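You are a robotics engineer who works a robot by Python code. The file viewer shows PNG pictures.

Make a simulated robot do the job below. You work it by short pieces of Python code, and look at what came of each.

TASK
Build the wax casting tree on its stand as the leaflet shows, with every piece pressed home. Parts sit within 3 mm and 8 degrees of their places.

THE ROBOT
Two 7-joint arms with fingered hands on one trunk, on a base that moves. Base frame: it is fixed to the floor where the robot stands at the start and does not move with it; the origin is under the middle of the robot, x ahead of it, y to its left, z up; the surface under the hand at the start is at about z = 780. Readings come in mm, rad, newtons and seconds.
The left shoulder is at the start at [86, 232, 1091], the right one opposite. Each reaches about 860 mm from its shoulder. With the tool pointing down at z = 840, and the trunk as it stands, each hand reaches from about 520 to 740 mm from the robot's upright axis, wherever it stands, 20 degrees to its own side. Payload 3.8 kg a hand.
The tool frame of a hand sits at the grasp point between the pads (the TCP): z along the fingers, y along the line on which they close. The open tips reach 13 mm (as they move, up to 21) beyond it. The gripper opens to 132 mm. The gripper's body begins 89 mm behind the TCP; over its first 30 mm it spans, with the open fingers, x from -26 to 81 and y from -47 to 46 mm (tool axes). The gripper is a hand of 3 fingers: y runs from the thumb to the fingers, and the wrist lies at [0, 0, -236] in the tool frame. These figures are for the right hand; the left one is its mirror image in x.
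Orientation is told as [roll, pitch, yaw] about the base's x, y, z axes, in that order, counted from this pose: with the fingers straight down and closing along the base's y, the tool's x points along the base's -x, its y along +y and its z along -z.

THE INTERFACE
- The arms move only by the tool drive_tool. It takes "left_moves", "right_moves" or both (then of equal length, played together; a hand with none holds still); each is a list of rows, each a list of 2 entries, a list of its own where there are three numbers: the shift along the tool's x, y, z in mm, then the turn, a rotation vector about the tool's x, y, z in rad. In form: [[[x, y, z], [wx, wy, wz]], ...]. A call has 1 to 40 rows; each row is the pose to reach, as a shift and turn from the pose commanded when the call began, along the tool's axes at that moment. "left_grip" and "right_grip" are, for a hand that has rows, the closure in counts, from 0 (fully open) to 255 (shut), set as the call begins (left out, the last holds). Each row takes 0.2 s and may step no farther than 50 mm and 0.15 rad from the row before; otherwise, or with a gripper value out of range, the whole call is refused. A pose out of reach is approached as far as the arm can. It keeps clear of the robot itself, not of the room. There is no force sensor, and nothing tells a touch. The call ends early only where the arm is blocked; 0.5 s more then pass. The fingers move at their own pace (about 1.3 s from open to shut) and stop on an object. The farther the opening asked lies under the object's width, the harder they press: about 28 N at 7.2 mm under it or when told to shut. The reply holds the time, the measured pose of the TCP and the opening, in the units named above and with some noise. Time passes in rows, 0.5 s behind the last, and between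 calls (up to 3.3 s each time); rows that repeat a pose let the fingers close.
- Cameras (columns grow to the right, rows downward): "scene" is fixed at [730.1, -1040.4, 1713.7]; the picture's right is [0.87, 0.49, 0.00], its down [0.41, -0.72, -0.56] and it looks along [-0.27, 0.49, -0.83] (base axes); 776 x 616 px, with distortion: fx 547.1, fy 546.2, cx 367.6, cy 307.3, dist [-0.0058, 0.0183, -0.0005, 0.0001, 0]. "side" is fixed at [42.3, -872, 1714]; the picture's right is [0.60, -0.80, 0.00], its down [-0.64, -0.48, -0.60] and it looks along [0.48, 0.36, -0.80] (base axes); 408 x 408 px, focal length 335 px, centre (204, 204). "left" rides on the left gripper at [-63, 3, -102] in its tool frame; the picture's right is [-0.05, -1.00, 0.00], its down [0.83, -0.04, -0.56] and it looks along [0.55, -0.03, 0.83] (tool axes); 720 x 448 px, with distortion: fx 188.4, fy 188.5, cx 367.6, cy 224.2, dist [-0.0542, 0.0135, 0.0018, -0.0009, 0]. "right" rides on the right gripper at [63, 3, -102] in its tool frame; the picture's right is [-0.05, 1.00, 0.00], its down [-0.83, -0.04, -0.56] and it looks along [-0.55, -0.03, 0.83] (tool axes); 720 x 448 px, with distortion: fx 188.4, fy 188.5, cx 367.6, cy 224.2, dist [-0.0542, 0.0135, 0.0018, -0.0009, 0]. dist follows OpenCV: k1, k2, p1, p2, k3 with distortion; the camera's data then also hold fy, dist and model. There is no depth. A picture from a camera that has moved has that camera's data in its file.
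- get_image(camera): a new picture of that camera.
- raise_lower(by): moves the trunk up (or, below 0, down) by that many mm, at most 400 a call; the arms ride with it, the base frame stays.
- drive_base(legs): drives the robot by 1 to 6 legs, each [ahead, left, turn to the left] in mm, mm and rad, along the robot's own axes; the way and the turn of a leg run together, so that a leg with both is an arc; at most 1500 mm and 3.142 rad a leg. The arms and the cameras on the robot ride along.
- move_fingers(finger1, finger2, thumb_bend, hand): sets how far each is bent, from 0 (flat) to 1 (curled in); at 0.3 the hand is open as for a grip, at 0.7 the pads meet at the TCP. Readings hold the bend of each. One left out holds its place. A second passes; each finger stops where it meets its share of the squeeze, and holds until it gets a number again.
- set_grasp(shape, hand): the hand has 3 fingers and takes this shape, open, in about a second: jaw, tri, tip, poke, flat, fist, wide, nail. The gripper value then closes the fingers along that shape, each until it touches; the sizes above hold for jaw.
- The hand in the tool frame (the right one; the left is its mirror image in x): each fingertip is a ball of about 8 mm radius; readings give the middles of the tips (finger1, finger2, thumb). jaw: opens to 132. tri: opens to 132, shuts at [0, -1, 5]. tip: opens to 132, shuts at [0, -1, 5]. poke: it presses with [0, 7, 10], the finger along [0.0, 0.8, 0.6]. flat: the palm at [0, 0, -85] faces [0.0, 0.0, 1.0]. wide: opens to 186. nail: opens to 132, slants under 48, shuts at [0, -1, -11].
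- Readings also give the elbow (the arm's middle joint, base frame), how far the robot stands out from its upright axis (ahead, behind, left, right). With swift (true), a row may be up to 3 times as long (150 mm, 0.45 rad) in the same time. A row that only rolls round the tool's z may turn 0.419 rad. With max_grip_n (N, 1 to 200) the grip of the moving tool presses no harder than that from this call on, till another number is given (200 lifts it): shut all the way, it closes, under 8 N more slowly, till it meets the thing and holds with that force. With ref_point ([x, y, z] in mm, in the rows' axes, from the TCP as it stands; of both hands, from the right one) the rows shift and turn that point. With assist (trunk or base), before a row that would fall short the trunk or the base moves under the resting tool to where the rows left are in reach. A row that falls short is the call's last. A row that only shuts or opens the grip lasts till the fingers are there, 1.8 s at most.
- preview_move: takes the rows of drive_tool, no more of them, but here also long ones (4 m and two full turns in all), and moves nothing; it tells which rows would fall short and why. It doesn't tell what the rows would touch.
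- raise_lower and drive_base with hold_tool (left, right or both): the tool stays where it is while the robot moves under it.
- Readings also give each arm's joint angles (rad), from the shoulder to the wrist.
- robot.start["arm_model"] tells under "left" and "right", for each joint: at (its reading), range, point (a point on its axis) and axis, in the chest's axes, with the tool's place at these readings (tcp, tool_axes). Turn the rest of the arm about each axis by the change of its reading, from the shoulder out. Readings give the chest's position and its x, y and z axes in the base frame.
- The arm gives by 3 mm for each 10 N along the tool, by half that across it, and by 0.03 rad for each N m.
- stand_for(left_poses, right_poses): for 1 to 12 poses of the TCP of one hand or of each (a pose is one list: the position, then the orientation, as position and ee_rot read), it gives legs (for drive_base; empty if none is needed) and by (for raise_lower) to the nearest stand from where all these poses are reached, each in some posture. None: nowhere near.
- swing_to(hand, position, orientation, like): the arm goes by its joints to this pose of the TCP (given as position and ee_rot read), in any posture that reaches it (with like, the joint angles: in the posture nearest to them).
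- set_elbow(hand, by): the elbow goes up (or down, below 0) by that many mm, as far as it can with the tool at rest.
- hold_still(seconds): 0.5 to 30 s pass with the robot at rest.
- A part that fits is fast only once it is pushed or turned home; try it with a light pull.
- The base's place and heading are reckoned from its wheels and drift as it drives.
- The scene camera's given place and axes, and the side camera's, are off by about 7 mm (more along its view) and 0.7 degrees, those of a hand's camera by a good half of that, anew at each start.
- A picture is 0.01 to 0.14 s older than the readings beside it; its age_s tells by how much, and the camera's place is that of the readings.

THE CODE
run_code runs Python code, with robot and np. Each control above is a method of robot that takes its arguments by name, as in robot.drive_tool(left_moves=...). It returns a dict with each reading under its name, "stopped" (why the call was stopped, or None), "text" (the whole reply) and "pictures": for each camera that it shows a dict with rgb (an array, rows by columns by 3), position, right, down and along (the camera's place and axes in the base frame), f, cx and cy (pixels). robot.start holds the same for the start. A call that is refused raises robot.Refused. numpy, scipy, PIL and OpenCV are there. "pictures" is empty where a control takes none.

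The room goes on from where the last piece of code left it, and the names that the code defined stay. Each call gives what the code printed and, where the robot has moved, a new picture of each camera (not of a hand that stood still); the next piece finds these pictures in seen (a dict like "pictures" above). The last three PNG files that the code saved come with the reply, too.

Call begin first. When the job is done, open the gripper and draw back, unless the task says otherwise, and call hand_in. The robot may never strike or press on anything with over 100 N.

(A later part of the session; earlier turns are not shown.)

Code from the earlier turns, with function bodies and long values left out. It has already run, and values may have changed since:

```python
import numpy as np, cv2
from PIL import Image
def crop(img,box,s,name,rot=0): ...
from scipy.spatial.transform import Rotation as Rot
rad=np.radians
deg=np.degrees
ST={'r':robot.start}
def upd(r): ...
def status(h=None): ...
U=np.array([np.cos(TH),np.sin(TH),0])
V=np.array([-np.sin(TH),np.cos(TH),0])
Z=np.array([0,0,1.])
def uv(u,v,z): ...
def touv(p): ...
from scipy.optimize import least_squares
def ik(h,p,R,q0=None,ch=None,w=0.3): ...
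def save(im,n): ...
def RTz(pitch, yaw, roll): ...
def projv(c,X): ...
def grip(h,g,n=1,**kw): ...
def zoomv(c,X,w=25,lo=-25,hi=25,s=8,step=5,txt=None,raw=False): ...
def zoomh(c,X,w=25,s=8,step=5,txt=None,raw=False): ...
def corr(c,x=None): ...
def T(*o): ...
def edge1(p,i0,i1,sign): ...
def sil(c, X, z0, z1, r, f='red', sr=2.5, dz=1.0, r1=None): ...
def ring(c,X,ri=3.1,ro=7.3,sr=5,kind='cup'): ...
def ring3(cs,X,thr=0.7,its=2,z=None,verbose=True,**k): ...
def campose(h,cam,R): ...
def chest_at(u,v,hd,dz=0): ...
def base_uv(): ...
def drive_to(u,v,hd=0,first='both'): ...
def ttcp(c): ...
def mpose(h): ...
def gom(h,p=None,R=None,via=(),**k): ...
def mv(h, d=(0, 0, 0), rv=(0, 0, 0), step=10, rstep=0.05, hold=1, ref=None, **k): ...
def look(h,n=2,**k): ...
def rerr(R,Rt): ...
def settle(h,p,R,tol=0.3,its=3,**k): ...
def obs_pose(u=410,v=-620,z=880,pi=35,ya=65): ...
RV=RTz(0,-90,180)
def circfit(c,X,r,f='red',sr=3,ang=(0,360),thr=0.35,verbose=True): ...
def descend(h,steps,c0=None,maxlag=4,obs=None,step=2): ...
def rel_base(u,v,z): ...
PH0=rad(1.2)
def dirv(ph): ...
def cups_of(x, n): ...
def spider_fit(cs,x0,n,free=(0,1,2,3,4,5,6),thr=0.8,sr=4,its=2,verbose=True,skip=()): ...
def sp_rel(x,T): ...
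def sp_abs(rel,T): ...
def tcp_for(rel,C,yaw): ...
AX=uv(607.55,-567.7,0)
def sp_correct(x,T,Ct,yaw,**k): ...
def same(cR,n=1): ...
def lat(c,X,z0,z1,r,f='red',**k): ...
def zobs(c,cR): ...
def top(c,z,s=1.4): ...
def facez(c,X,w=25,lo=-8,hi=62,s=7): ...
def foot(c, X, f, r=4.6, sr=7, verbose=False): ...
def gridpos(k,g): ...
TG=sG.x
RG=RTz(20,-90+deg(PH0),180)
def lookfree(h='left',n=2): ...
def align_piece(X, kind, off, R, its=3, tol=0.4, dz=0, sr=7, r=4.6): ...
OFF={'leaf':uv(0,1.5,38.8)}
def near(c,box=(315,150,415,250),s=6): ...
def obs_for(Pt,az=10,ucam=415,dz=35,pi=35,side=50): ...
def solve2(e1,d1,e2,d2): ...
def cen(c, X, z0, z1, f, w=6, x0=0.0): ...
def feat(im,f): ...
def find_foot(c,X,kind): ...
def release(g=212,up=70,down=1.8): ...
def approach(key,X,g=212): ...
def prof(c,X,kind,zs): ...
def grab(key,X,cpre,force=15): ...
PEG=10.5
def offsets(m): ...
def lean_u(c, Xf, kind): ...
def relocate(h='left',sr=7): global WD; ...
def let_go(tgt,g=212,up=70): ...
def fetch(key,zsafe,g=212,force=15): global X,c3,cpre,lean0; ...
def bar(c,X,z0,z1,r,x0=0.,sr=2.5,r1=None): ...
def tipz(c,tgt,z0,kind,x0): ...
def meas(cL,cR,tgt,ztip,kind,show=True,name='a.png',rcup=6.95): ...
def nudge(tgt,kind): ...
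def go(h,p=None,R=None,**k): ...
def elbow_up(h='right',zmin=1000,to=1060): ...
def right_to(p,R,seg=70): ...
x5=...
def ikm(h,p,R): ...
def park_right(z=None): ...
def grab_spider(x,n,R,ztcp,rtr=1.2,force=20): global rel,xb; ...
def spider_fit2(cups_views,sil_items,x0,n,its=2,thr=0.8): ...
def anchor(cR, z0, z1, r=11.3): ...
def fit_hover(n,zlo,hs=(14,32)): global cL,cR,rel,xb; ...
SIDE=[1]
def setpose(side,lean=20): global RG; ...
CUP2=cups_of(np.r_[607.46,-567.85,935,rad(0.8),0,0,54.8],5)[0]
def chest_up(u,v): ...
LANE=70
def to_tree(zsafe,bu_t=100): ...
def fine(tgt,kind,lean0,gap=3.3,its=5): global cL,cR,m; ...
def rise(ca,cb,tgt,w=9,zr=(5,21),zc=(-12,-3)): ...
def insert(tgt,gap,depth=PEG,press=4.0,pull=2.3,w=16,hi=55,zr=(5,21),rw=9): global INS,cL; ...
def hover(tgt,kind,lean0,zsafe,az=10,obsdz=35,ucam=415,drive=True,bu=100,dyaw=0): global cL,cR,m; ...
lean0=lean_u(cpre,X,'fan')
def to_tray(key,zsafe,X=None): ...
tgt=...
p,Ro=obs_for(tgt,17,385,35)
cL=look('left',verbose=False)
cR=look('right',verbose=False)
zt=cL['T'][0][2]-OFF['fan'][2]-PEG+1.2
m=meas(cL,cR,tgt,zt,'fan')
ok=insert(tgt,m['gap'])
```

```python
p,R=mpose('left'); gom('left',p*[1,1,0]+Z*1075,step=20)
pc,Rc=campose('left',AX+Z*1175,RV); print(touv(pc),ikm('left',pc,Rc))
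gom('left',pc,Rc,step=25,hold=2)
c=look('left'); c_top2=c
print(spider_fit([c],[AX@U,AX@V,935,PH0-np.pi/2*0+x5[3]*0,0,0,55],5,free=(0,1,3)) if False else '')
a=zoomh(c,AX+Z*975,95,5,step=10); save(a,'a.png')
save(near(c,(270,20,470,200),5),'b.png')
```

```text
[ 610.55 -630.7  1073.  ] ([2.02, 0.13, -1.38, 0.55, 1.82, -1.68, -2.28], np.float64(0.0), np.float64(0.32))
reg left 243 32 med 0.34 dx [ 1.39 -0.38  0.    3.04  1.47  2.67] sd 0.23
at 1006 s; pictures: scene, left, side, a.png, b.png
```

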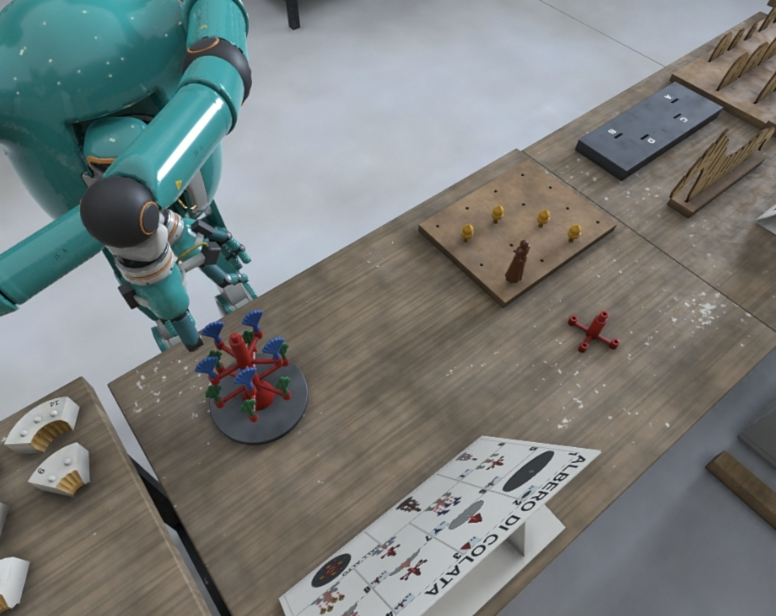

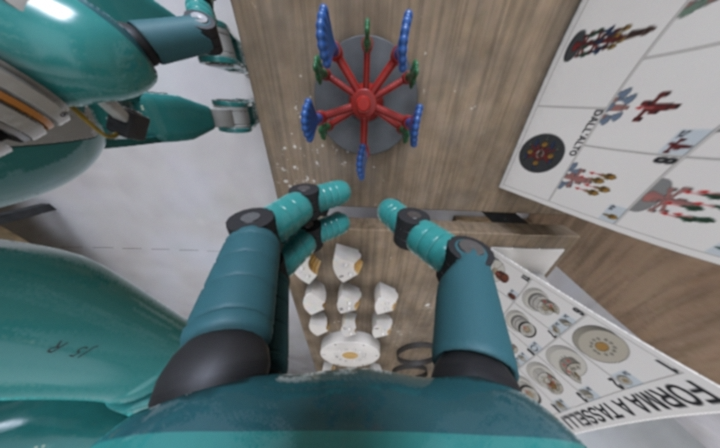

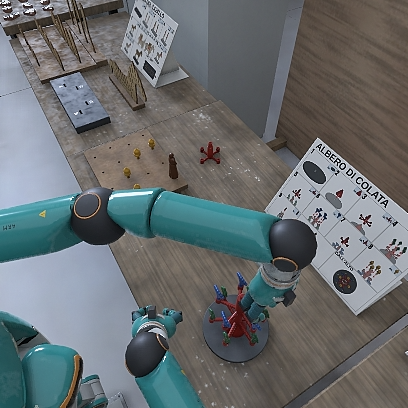

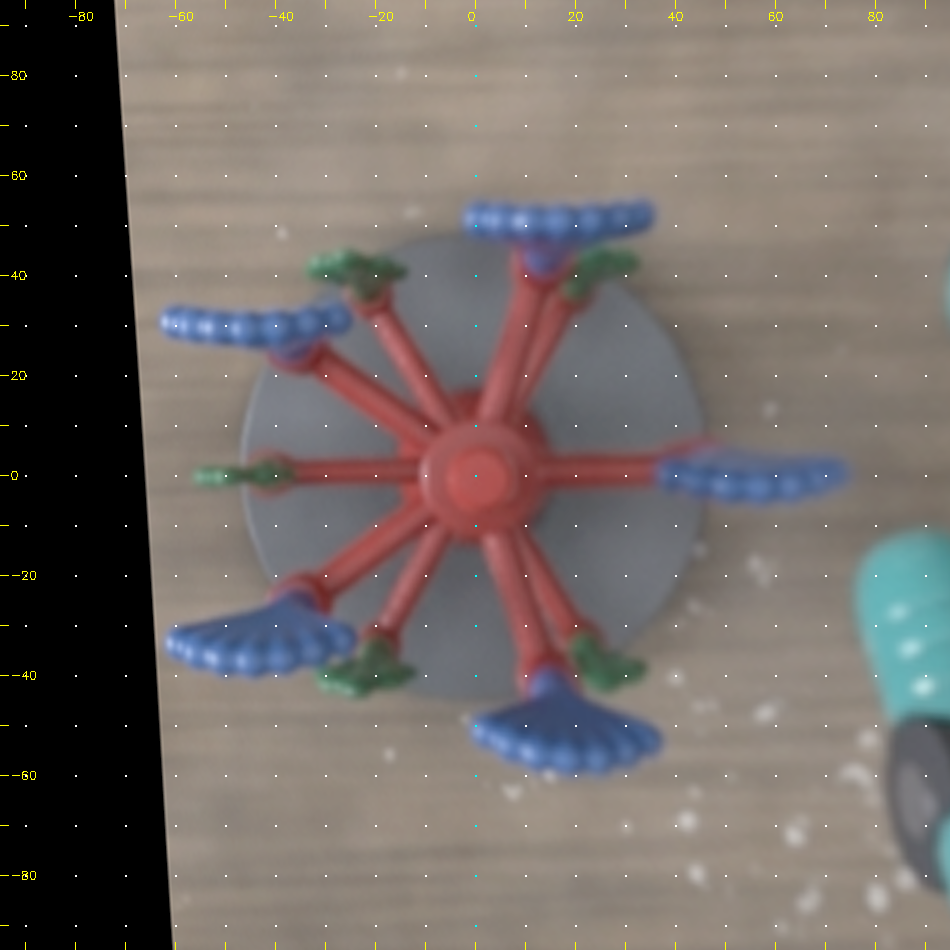

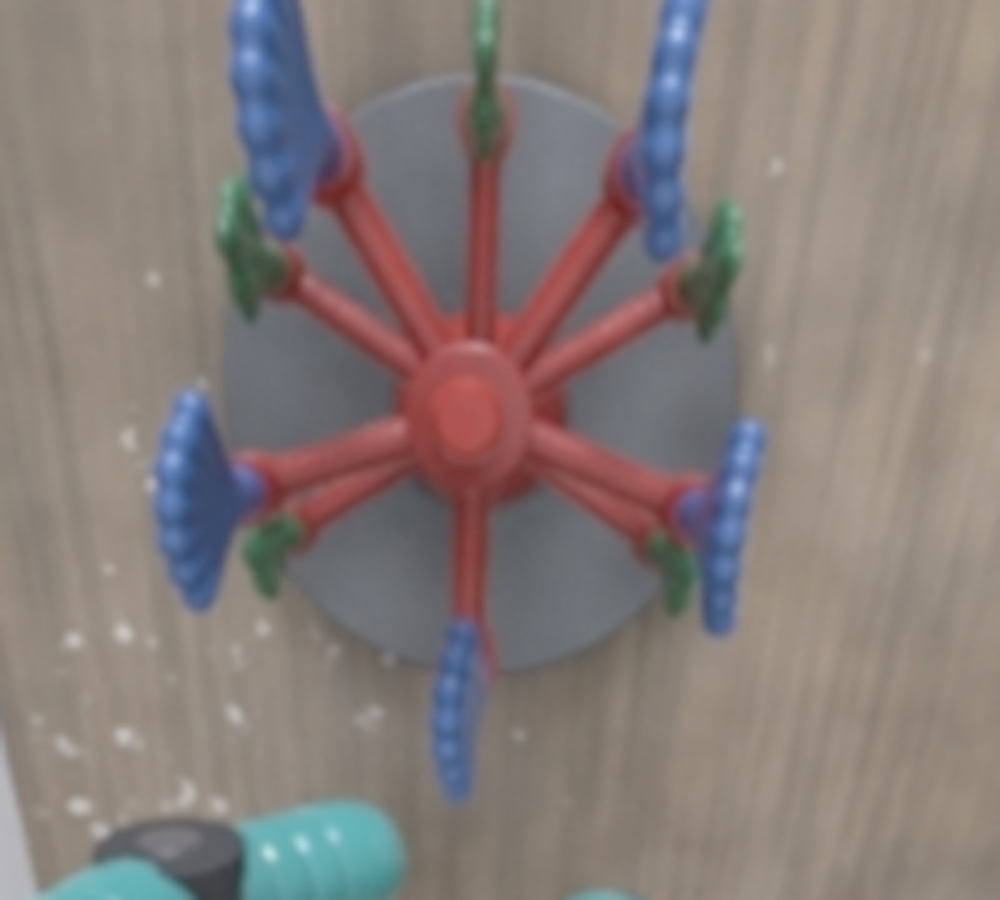

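```python
circfit(c_top2,AX+Z*992,11,f='R',sr=2); circfit(c_top2,AX+Z*1005.5,5,f='R',sr=1.5)
print(touv(corr(c_top2)['position']))
print({k:v for k,v in ST['r'].items() if k not in('pictures','text')})
# where is the tier, from the two fixed cameras
sc_=seen['scene']; sd_=seen['side']
save(crop(sc_['rgb'],(555,295,635,365),8,'b.png') if False else np.array(Image.fromarray(sc_['rgb']).crop((555,295,635,365)).resize((800,700),Image.BICUBIC)),'b.png')
for hd in (0,-15,-25,-35):
  for bv in (-60,-120,-180):
    for nm,ch in (('low',chest_at(105,bv,hd)),):
        q,e,mg=ik('left',uv(890,50,838),RV,q0=np.array([1.3,0.3,-1.2,0.8,1.5,-1.2,-2.]),ch=ch); print(hd,bv,nm,np.round(q,2),round(e,1),round(mg,2))
```

```text
circ [ 607.25 -568.26  992.  ] r 10.82 n 93 res 0.12
circ [ 607.07 -567.82 1005.5 ] r 5.07 n 120 res 0.11
[ 611.15 -567.08 1176.54]
{'stopped': None, 'time_s': 1006.0, 'left_position': [362.7, -765.0, 1073.1], 'left_ee_rot': [0.005, 0.001, 1.242], 'left_opening': 18.3, 'left_shape': 'jaw', 'left_bend': [0.65, 0.65, 0.65], 'left_fingertips': [[-11.6, 16.3, 4.6], [12.1, 17.2, 5.2], [-0.1, -18.7, 3.3]], 'left_joint angles': [2.018, 0.147, -1.388, 0.583, 1.838, -1.677, -2.267], 'left_elbow': [234.0, -499.1, 1270.7], 'right_position': [240.8, -568.5, 922.0], 'right_ee_rot': [0.003, -0.62, 0.828], 'right_opening': 21.9, 'right_shape': 'jaw', 'right_bend': [0.64, 0.64, 0.63], 'right_fingertips': [[11.5, 18.2, 5.3], [-12.5, 17.7, 5.7], [0.1, -19.4, 4.3]], 'right_joint angles': [1.239, 0.721, -1.171, 2.213, 0.965, -1.14, -0.998], 'right_elbow': [56.6, -953.7, 1094.8], "left joints allow a turn about the tool's z of": [0.698, -5.411], 'trunk travel left (down, up)': [-476.0, 5.0], 'robot x, y, heading': [-114.2, -503.3, -0.345], 'stands out': [598.0, 280.0, 314.0, 427.0], 'chest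 position': [-125.7, -498.6, 1180.5], 'chest axes': [[0.9319, -0.3317, -0.1464], [0.3353, 0.9421, -0.0006], [0.1381, -0.0486, 0.9892]]}
0 -60 low [ 2.04  0.35 -1.53  0.19  1.77 -1.32 -2.87] 55.4 0.14
0 -120 low [ 2.02  0.43 -1.53  0.19  1.78 -1.34 -2.95] 50.1 0.05
0 -180 low [ 1.98  0.54 -1.35  0.25  1.59 -1.37 -2.98] 48.5 0.02
-15 -60 low [ 1.97  0.63 -1.49  0.19  1.77 -1.48 -2.9 ] 15.2 0.1
-15 -120 low [ 1.93  0.73 -1.36  0.2   1.65 -1.51 -2.98] 11.3 0.02
-15 -180 low [ 1.87  0.88 -1.27  0.36  1.58 -1.51 -2.98] 12.7 0.02
-25 -60 low [ 1.83  1.02 -1.29  0.6   1.64 -1.54 -2.72] 0.0 0.28
-25 -120 low [ 1.78  1.14 -1.28  0.65  1.65 -1.54 -2.79] 0.0 0.21
-25 -180 low [ 1.73  1.22 -1.24  0.62  1.65 -1.54 -2.91] 0.0 0.09
-35 -60 low [ 1.66  1.4  -1.25  0.94  1.71 -1.49 -2.6 ] 0.0 0.4
-35 -120 low [ 1.56  1.49 -1.18  0.94  1.73 -1.49 -2.7 ] 0.0 0.3
-35 -180 low [ 1.44  1.55 -1.07  0.89  1.73 -1.49 -2.83] 0.0 0.17
at 1006 s; pictures: b.png
```

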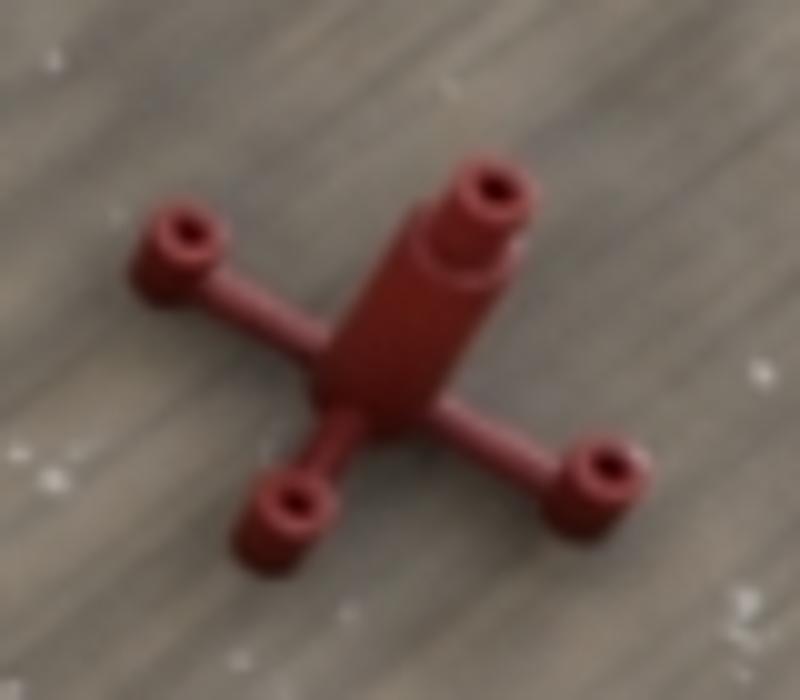

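```python
p,R=mpose('left'); gom('left',p+Z*20,step=20)
gom('left',rel_base(520,130,1130),RV,step=30); park_right()
drive_to(LANE,-90)
upd(robot.raise_lower(by=-100)); DU=0
status()
park_right()
status()
```

```text
base [ 71.02 -91.06  -0.91]
left [ 563.7 -133.5 1032. ] rot deg [-0.23 -0.29 70.24] open 18.3 q [ 2.03  0.94 -0.9   1.57  1.71 -2.01 -2.  ] elb [ 511.4  126.8 1140.7]
right [ 314.7 -330.1 1011.3] rot deg [ -0.34 -14.9   35.7 ] open 21.9 q [ 1.71  1.22 -0.46  2.38  1.93 -1.8  -0.92] elb [ 176.  -614.6 1101.1]
t 1019.2 base [29.4, -80.8, -0.349] chest [67.8, -90.6, 1074.6] trunk [-377.0, 104.0] out [580.0, 280.0, 434.0, 533.0]
left [ 563.7 -132.6 1031. ] rot deg [-0.11 -0.29 70.19] open 18.3 q [ 1.99  0.92 -0.88  1.57  1.69 -2.01 -2.  ] elb [ 511.4  126.8 1140.7]
right [ 372.1 -356.4 1018.2] rot deg [  0.29 -14.9   36.1 ] open 21.9 q [ 1.73  1.24 -0.6   2.18  1.84 -1.76 -1.15] elb [ 176.1 -615.7 1112.9]
t 1020.2 base [29.4, -80.8, -0.349] chest [69.7, -88.4, 1082.3] trunk [-377.0, 104.0] out [580.0, 280.0, 434.0, 533.0]
at 1020 s; pictures: scene, right, left, side
```

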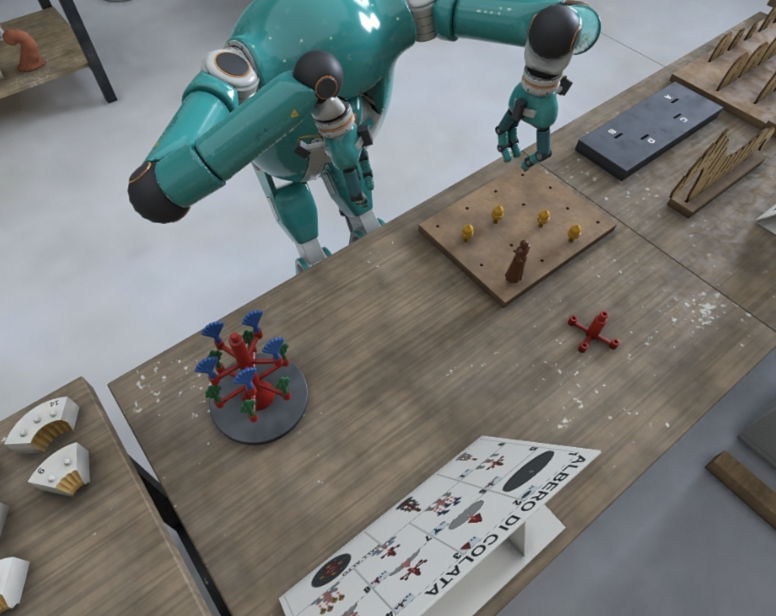

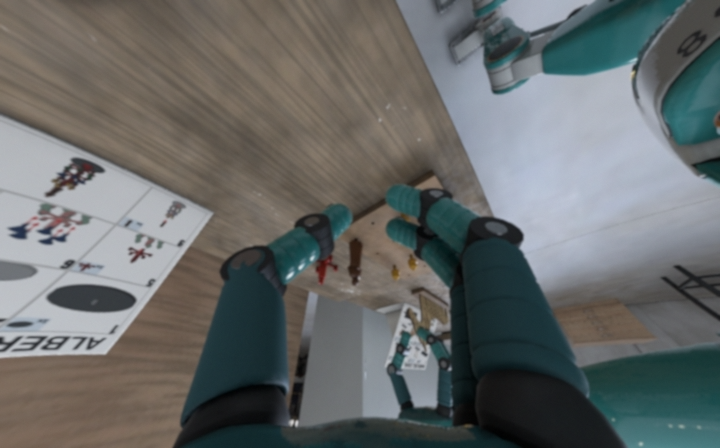

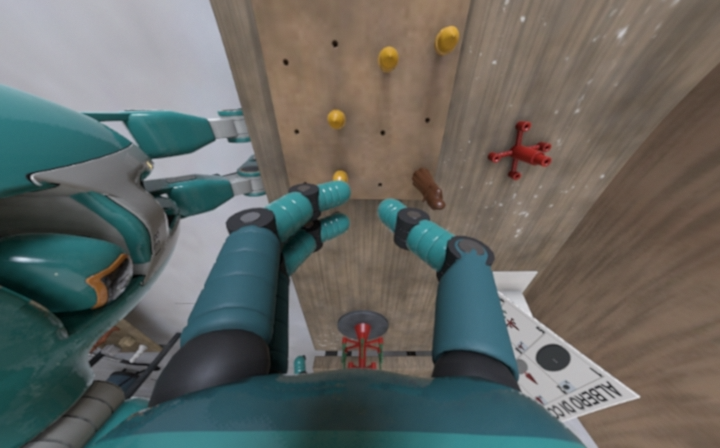

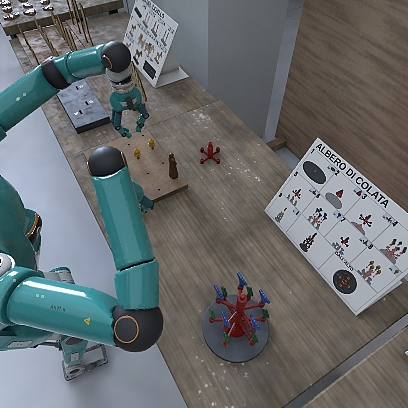

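```python
c=relocate()
print('cups guess'); 
drive_to(110,-90,hd=-30)
status()
pc=uv(880,40,985); print(ikm('left',pc,RV), ikm('left',uv(890,50,840),RV))
```

```text
relocate: coarse [ 3.64 -4.7 ] shift [ 3.38 -3.63  1.95] mrad [ 1.88  0.78 -5.6 ] sd 2.28
Traceback (most recent call last):
  File "code102", line 1, in <module>
    c=relocate()
  File "code62", line 33, in relocate
    assert sd<0.8 and abs(d[2])<3.5 and np.abs(w[:2]).max()<0.008
           ^^^^^^^^^^^^^^^^^^^^^^^^^^^^^^^^^^^^^^^^^^^^^^^^^^^^^^
AssertionError
at 1020 s; pictures: none, as the robot has not moved
```

```python
drive_to(110,-90,hd=-30)
status()
pc=uv(880,40,985); print(ikm('left',pc,RV), ikm('left',uv(890,50,840),RV))
print(ST['r']['text'][:200])
```

```text
base [111.66 -83.13 -28.98]
left [ 510.2 -390.9 1031.8] rot deg [ 0.11 -0.23 41.94] open 18.3 q [ 1.99  0.92 -0.88  1.57  1.69 -2.01 -2.  ] elb [ 592.3 -135.5 1135.8]
right [ 234.8 -497.2 1017.5] rot deg [ -0.06 -15.01   7.79] open 21.9 q [ 1.73  1.24 -0.6   2.19  1.83 -1.76 -1.15] elb [ -66.8 -632.9 1112.2]
t 1022.6 base [70.4, -86.9, -0.839] chest [95.7, -117.3, 1082.2] trunk [-382.0, 99.0] out [581.0, 280.0, 434.0, 533.0]
([2.08, 1.29, -1.48, 0.79, 1.76, -1.73, -2.66], np.float64(0.0), np.float64(0.28)) ([1.72, 1.26, -1.28, 0.84, 1.69, -1.5, -2.66], np.float64(0.0), np.float64(0.35))
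time_s: 1022.6
left_position: [510.2, -390.9, 1031.8]
left_ee_rot: [0.002, -0.004, 0.732]
left_opening: 18.3
left_shape: jaw
left_bend: [0.65, 0.65, 0.65]
left_fingertips: [[-11.6, 16.3, 4.6], [12.1,
at 1023 s; pictures: scene, right, left, side
```

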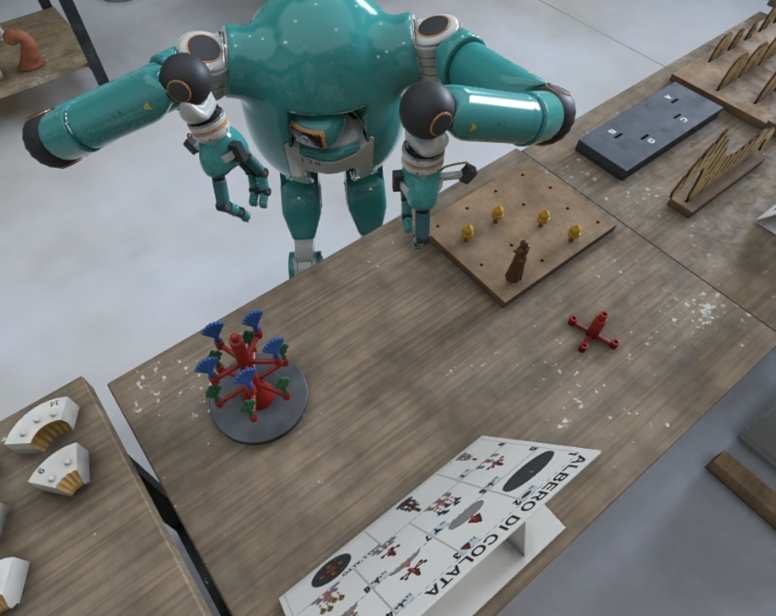

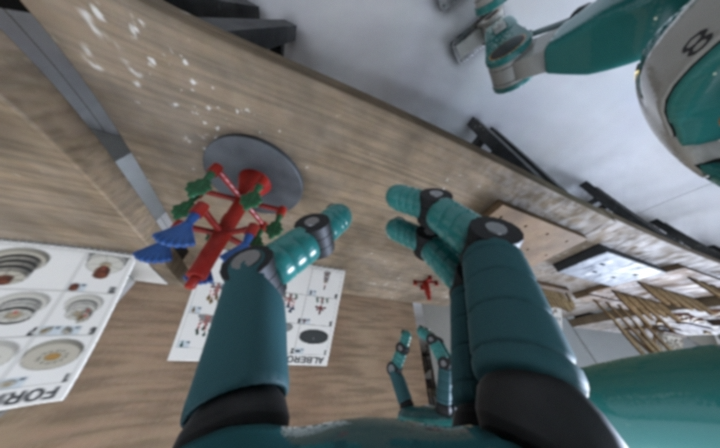

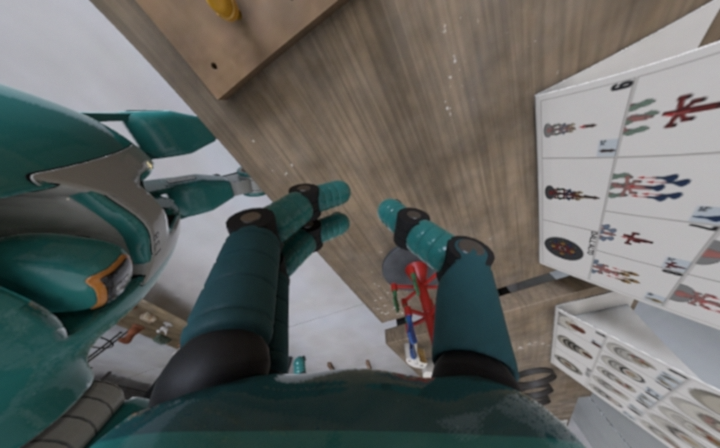

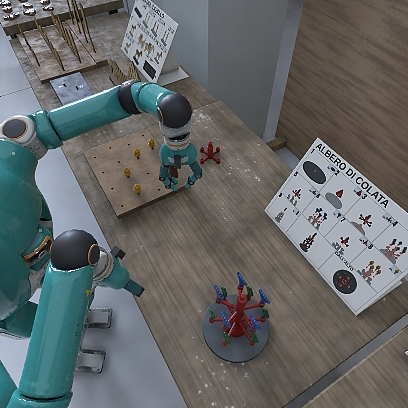

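```python
try: c=relocate(sr=9)
except AssertionError: print('no fix')
gom('left',uv(830,-10,1000),RV,step=30,hold=1)
c4a=lookfree()
gom('left',uv(885,10,940),RV,step=25,hold=2)
c4b=lookfree(); status('left')
save(np.hstack([zoomh(c4a,uv(890,50,798),70,5,step=10),zoomh(c4b,uv(890,50,798),70,5,step=10)]),'a.png')
```

```text
relocate: coarse [ 0.37 -8.42] shift [ 0.24 -7.83 -0.88] mrad [  1.52  -2.21 -16.19] sd 0.23
left [ 832.6 -240.4  940.8] rot deg [-0.17 -0.17 71.96] open 18.3 q [ 1.85  1.23 -1.18  0.83  1.59 -1.71 -2.59] elb [ 617.7  -35.4 1135.7]
t 1026.8 base [70.4, -86.9, -0.84] chest [93.9, -117.3, 1089.4] trunk [-382.0, 99.0] out [680.0, 280.0, 547.0, 534.0]
at 1027 s; pictures: scene, left, side, a.png
```

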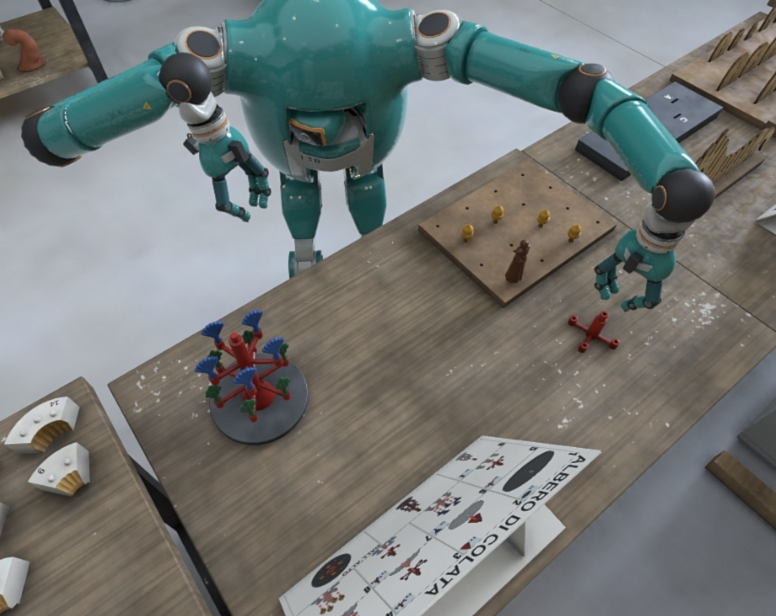

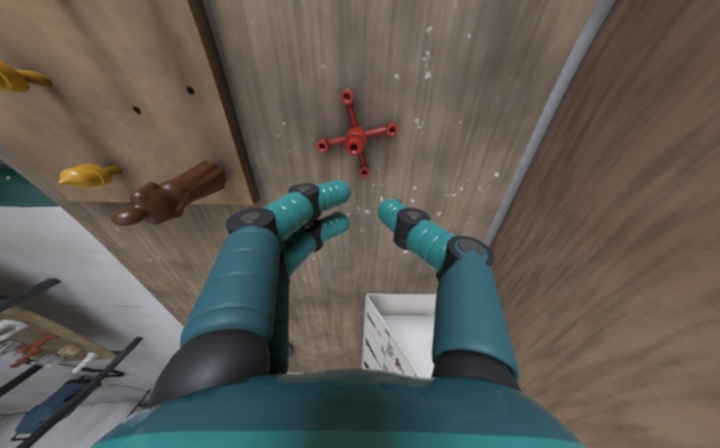

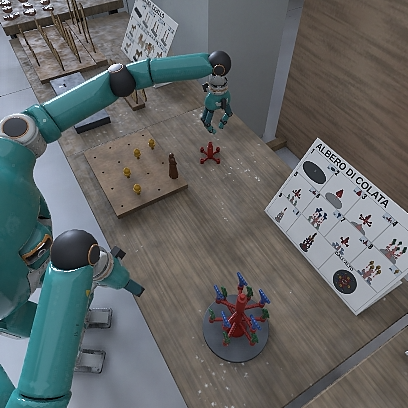

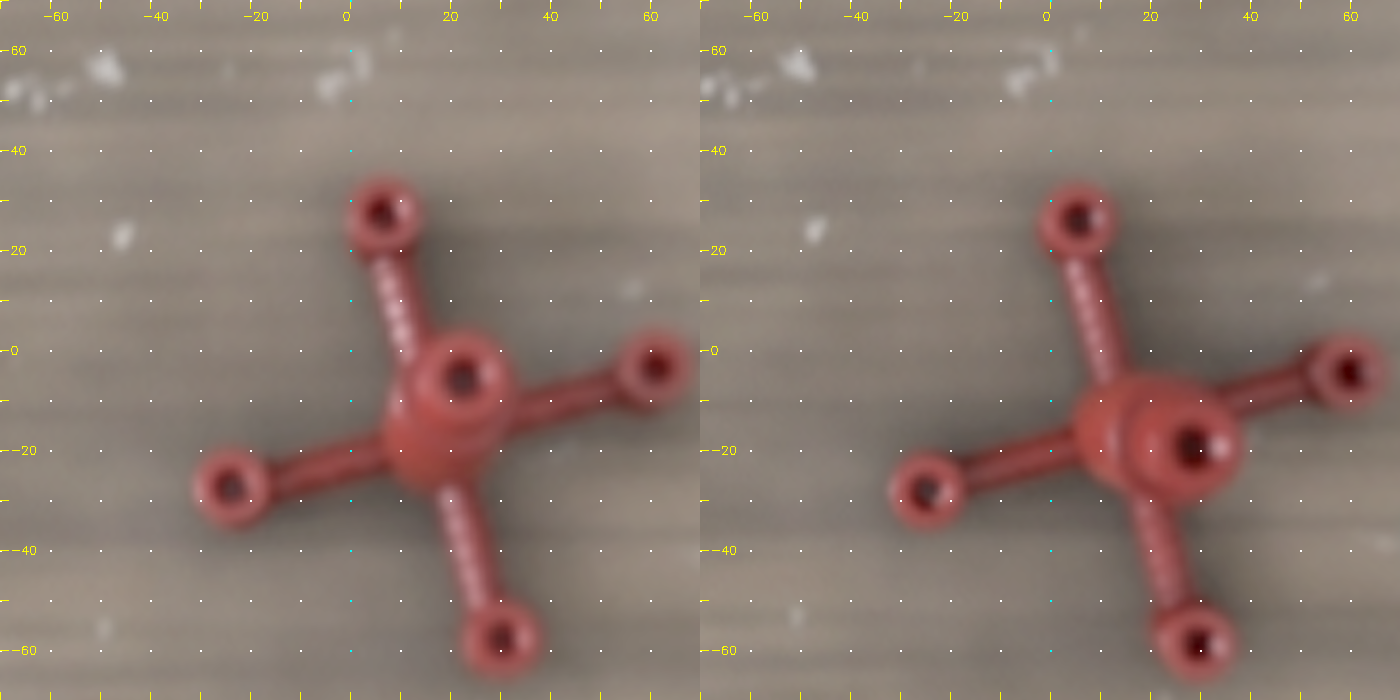

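```python
x4=spider_fit([c4b],[874,33,798,rad(15.7),0,0,44],4,free=(0,1,3,6))
x4a=spider_fit([c4a],[875,32,798,rad(15.7),0,0,44],4,free=(0,1,3,6))
gom('left',uv(874,100,930),RV,step=25); gom('left',uv(874,105,865),RTz(15,-90,180),step=20,hold=2)
c4c=lookfree(); x4c=spider_fit([c4c],x4,4,free=(0,1,3))
save(zoomv(c4c,uv(*x4c[:3]),55,-25,85,8),'a.png'); status('left')
```

```text
spider [873.55  32.64 798.  ] yaw 15.66 tilt [0. 0.] R 44.09 obs [(0, 0), (0, 1), (0, 2), (0, 3)] res 0.05 max 0.11
spider [874.55  31.66 798.  ] yaw 15.67 tilt [0. 0.] R 44.15 obs [(0, 0), (0, 1), (0, 2), (0, 3)] res 0.12 max 0.20
too few cups 0
left [ 851.8 -146.3  863.8] rot deg [-0.23 15.3  71.56] open 18.3 q [ 1.44  1.49 -1.02  0.95  1.92 -1.44 -2.83] elb [ 617.2   73.4 1100.4]
t 1029.3 base [70.4, -87.0, -0.84] chest [94.0, -117.5, 1089.3] trunk [-389.0, 92.0] out [618.0, 280.0, 650.0, 534.0]
at 1029 s; pictures: scene, left, side, a.png
```

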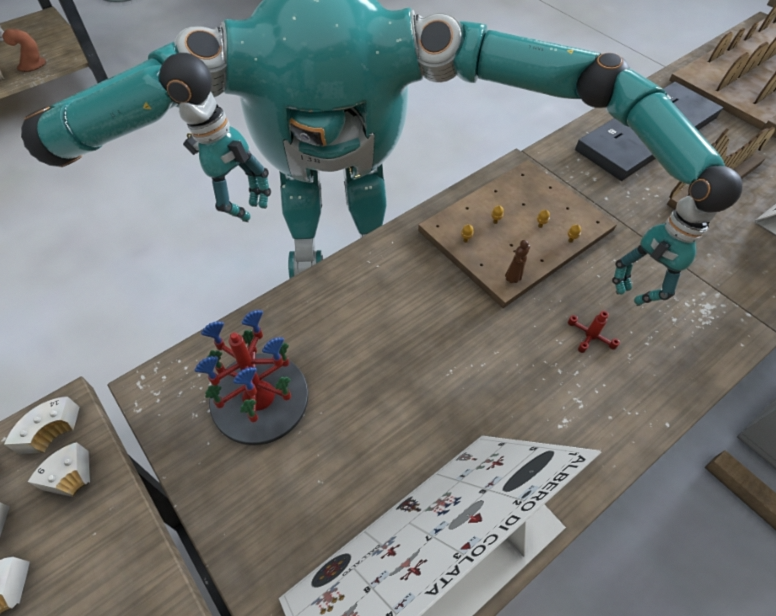

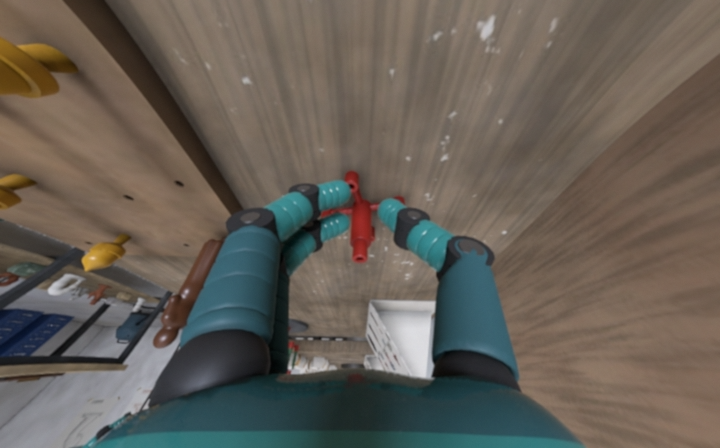

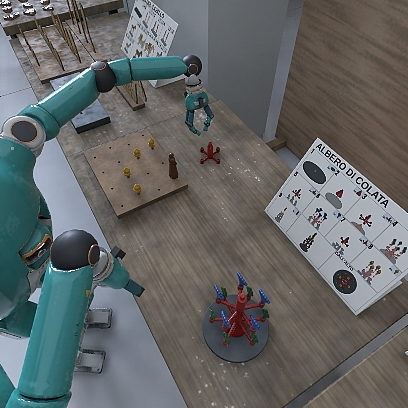

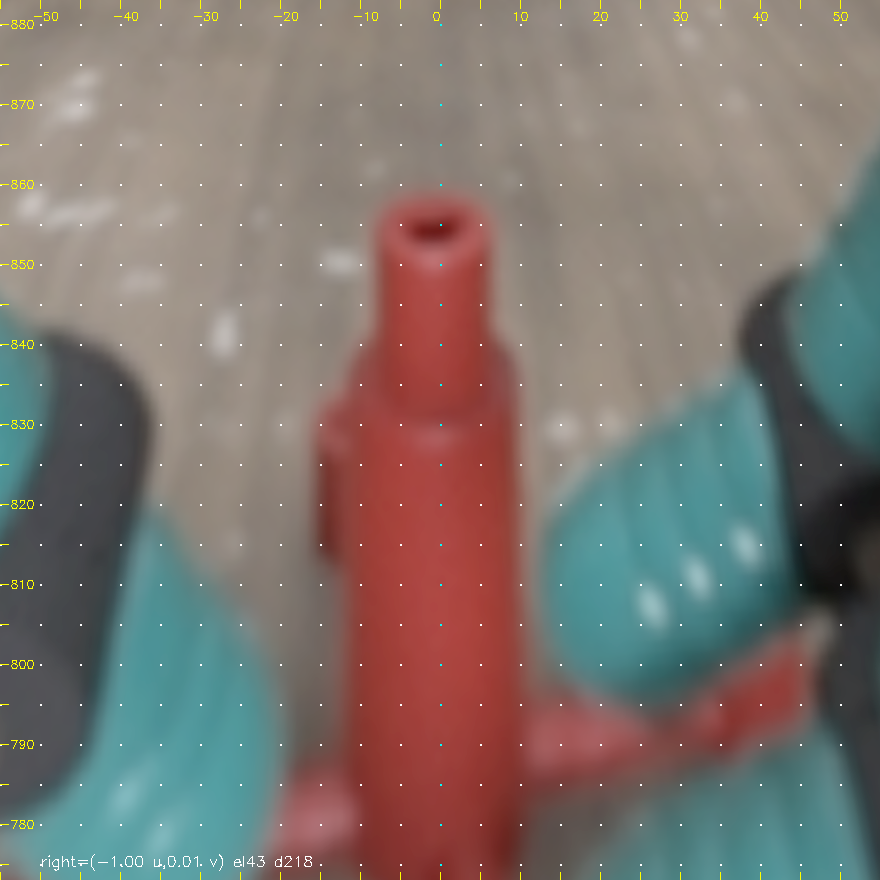

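```python
gom('left',uv(874,100,900),RV,step=20); grip('left',165)
def servo4(x,zt,its=3,tol=0.5,rtr=1.2):
    for i in range(its):
        c=lookfree(); xx=spider_fit([c],x,4,free=(0,1,3)); assert np.linalg.norm(xx[:2]-x[:2])<4 and not np.array_equal(xx,x); x=xx
        tp=uv(x[0],x[1],zt)-RV[:,1]*rtr; e=tp-c['T'][0]; er=Rot.from_matrix(RV@c['T'][1].T).as_rotvec(); print(' err',touv(e),deg(touv(er)))
        if (np.linalg.norm(e[:2])<tol and abs(e[2])<1.5) or i==its-1: break
        mv('left',e,er if np.linalg.norm(er)>0.005 else np.zeros(3),hold=2)
    return x,c
gom('left',uv(x4[0],x4[1],890)-RV[:,1]*1.2,RV,step=20,hold=2)
x4,c=servo4(x4,885,its=2)
print(ST['r']['left_opening'])
mv('left',-Z*57,step=12,hold=2)
x4,c=servo4(x4,828)
save(near(c,(270,130,460,300),5),'a.png'); status('left')
```

```text
spider [873.41  32.33 798.  ] yaw 15.54 tilt [0. 0.] R 44.09 obs [(0, 0), (0, 1), (0, 2), (0, 3)] res 0.12 max 0.30
 err [-0.77  0.19 -4.69] [ 0.09 -0.19  0.13]
spider [875.48  32.42 798.  ] yaw 15.57 tilt [0. 0.] R 44.09 obs [(0, 0), (0, 1), (0, 2)] res 0.03 max 0.05
 err [ 0.09 -0.56 -2.1 ] [ 0.01 -0.19  0.06]
46.9
spider [874.5   32.04 798.  ] yaw 16.13 tilt [0. 0.] R 44.09 obs [(0, 0), (0, 1), (0, 2)] res 0.24 max 0.80
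 err [ 0.84 -0.83 -1.5 ] [ 0.1  -0.18  0.1 ]
spider [874.75  32.31 798.  ] yaw 16.09 tilt [0. 0.] R 44.09 obs [(0, 0), (0, 1), (0, 2)] res 0.26 max 0.46
 err [-0.61  0.21  0.15] [ 0.02 -0.32  0.14]
spider [874.17  33.19 798.  ] yaw 16.27 tilt [0. 0.] R 44.09 obs [(0, 0), (0, 1), (0, 2)] res 0.39 max 0.84
 err [ 0.15  0.92 -0.06] [-0.45  0.1  -0.43]
left [ 829.7 -216.1  828.3] rot deg [-0.11 -0.34 72.25] open 46.9 q [ 1.61  1.28 -1.2   0.97  1.63 -1.48 -2.54] elb [ 623.7   -2.1 1090.3]
t 1036.8 base [70.4, -87.0, -0.84] chest [93.0, -115.2, 1091.0] trunk [-389.0, 92.0] out [668.0, 280.0, 560.0, 534.0]
at 1037 s; pictures: scene, left, side, a.png
```

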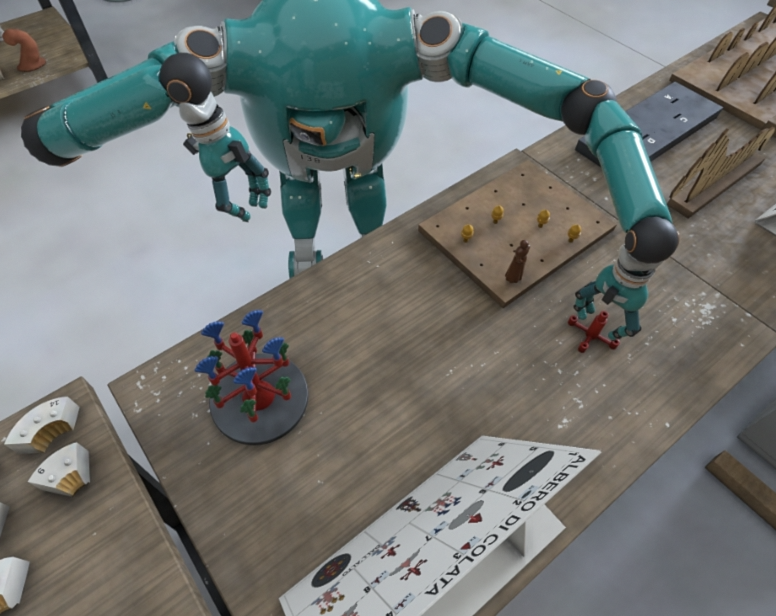

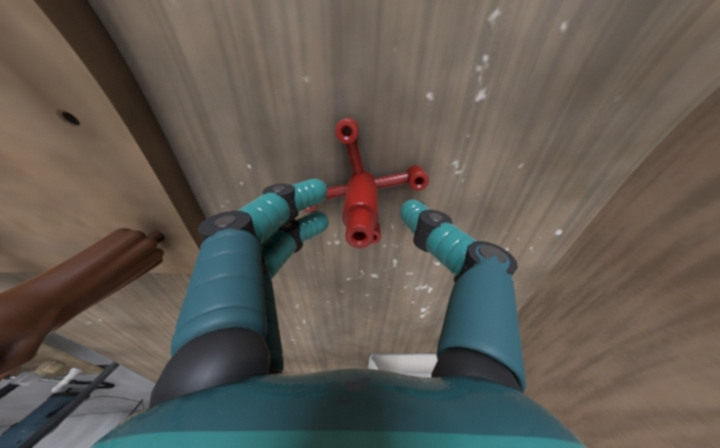

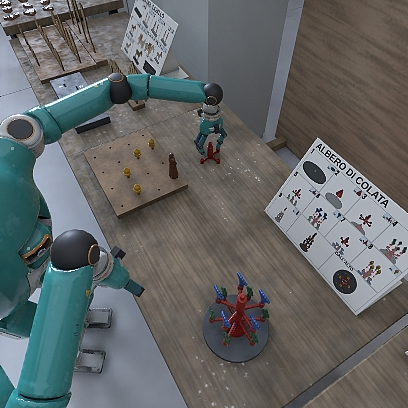

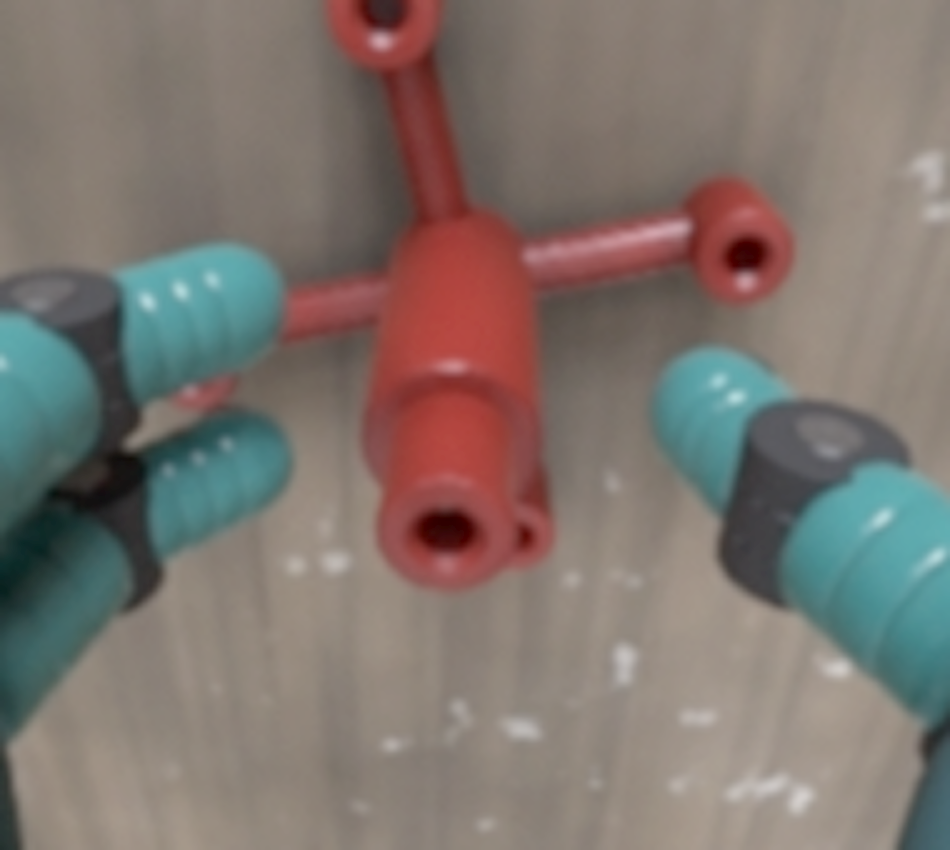

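```python
c=lookfree(); x4=spider_fit([c],x4,4,free=(0,1,3),skip=((0,0),(0,3)))
C=uv(*x4[:3]); cc=corr(c)
Y,q=ring(c,C*[1,1,0]+Z*853.5,sr=4); px=projv(cc,Y[None])[0]; print('top ring',touv(Y),q)
d=Y-cc['position']; tt=((C-cc['position'])[:2]@d[:2])/(d[:2]@d[:2]); Ptop=cc['position']+d*tt; print('on axis at',touv(Ptop)); HTOP=Ptop[2]-C[2]; print(HTOP)
print('rel pre',touv(C-c['T'][0]))
cpre4=c
r=grip('left',255,max_grip_n=20); r=upd(robot.hold_still(seconds=0.5)); print(r['left_opening'],r['left_fingertips'])
def fit4(c,x0,its=2,sils=(),verbose=True,skip=(0,3)):
    x=np.array(x0,float); cc=corr(c)
    for it in range(its):
        Cp,C,ax=cups_of(x,4); Ps=list(Cp)+[C+ax*HTOP]; ob=[]
        for k in range(5):
            if k in skip: continue
            Y,q=ring(c,Ps[k],sr=4 if it==0 else 2.5)
            if q>0.8: ob.append((k,projv(cc,Y[None])[0]))
        so=[]
        for c_,h0,h1,r in sils:
            Xm=C+ax*(h0+h1)/2; o,e=sil(c_,Xm,C[2]+h0,C[2]+h1,r,sr=3.5 if it==0 else 2.2,dz=2)
            o=o[np.abs(o[:,2]-r)<1.0]
            if it==its-1 and verbose: print('  sil',c_['h'],h0,h1,len(o),'r %.2f'%(np.median(o[:,2]) if len(o) else 0))
            so+=[(z,Xm@e+m_,e) for z,m_,_,_ in o]
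        def f(y):
            xx=np.r_[y,x[6]];Cp,C,ax=cups_of(xx,4); Ps=np.vstack([Cp,C+ax*HTOP])
            return np.r_[np.concatenate([projv(cc,Ps[k][None])[0]-p for k,p in ob]),[((C+ax*(z-C[2])/ax[2])@e-v)*0.7 for z,v,e in so],(y[2]-x0[2])*0.15,(y[4:6]-x0[4:6])*1]
        s_=least_squares(f,x[:6],loss='soft_l1',f_scale=0.2,x_scale=[1,1,1,.02,.02,.02]); x[:6]=s_.x
    if verbose: print('tier',x[:3],'yaw %.2f tilt'%deg(x[3]),deg(x[4:6]),'obs',[k for k,_ in ob],'nsil',len(so),'res %.2f max %.2f'%(np.median(np.abs(s_.fun)),np.abs(s_.fun).max()))
    return x
c=lookfree(); xb=fit4(c,x4); rel=sp_rel(xb,c['T'])
mv('left',Z*15,step=4); c=lookfree(); xb=fit4(c,sp_abs(rel,c['T'])); rel=sp_rel(xb,c['T']); print(rel[0],ST['r']['left_opening'])
save(np.hstack([near(k,(320,110,440,260),5) for k in (cpre4,c)]),'a.png')
```

```text
spider [873.82  33.38 798.  ] yaw 15.83 tilt [0. 0.] R 44.09 obs [(0, 1), (0, 2)] res 0.06 max 0.07
top ring [873.78  32.94 853.5 ] 0.96224374
on axis at [873.79  33.38 854.08]
56.082155946532
rel pre [ -1.39   1.1  -30.06]
12.8 [[-12.3, 17.3, 5.0], [12.8, 14.9, 5.1], [-0.1, -13.0, 3.7]]
tier [871.89  33.45 798.02] yaw 13.22 tilt [-0.29 -0.02] obs [1, 2, 4] nsil 0 res 0.00 max 0.00
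tier [871.64  32.87 813.07] yaw 12.88 tilt [-1.07  0.71] obs [1, 2, 4] nsil 0 res 0.00 max 0.01
[-0.69  2.99 30.07] 12.9
at 1040 s; pictures: scene, left, side, a.png
```

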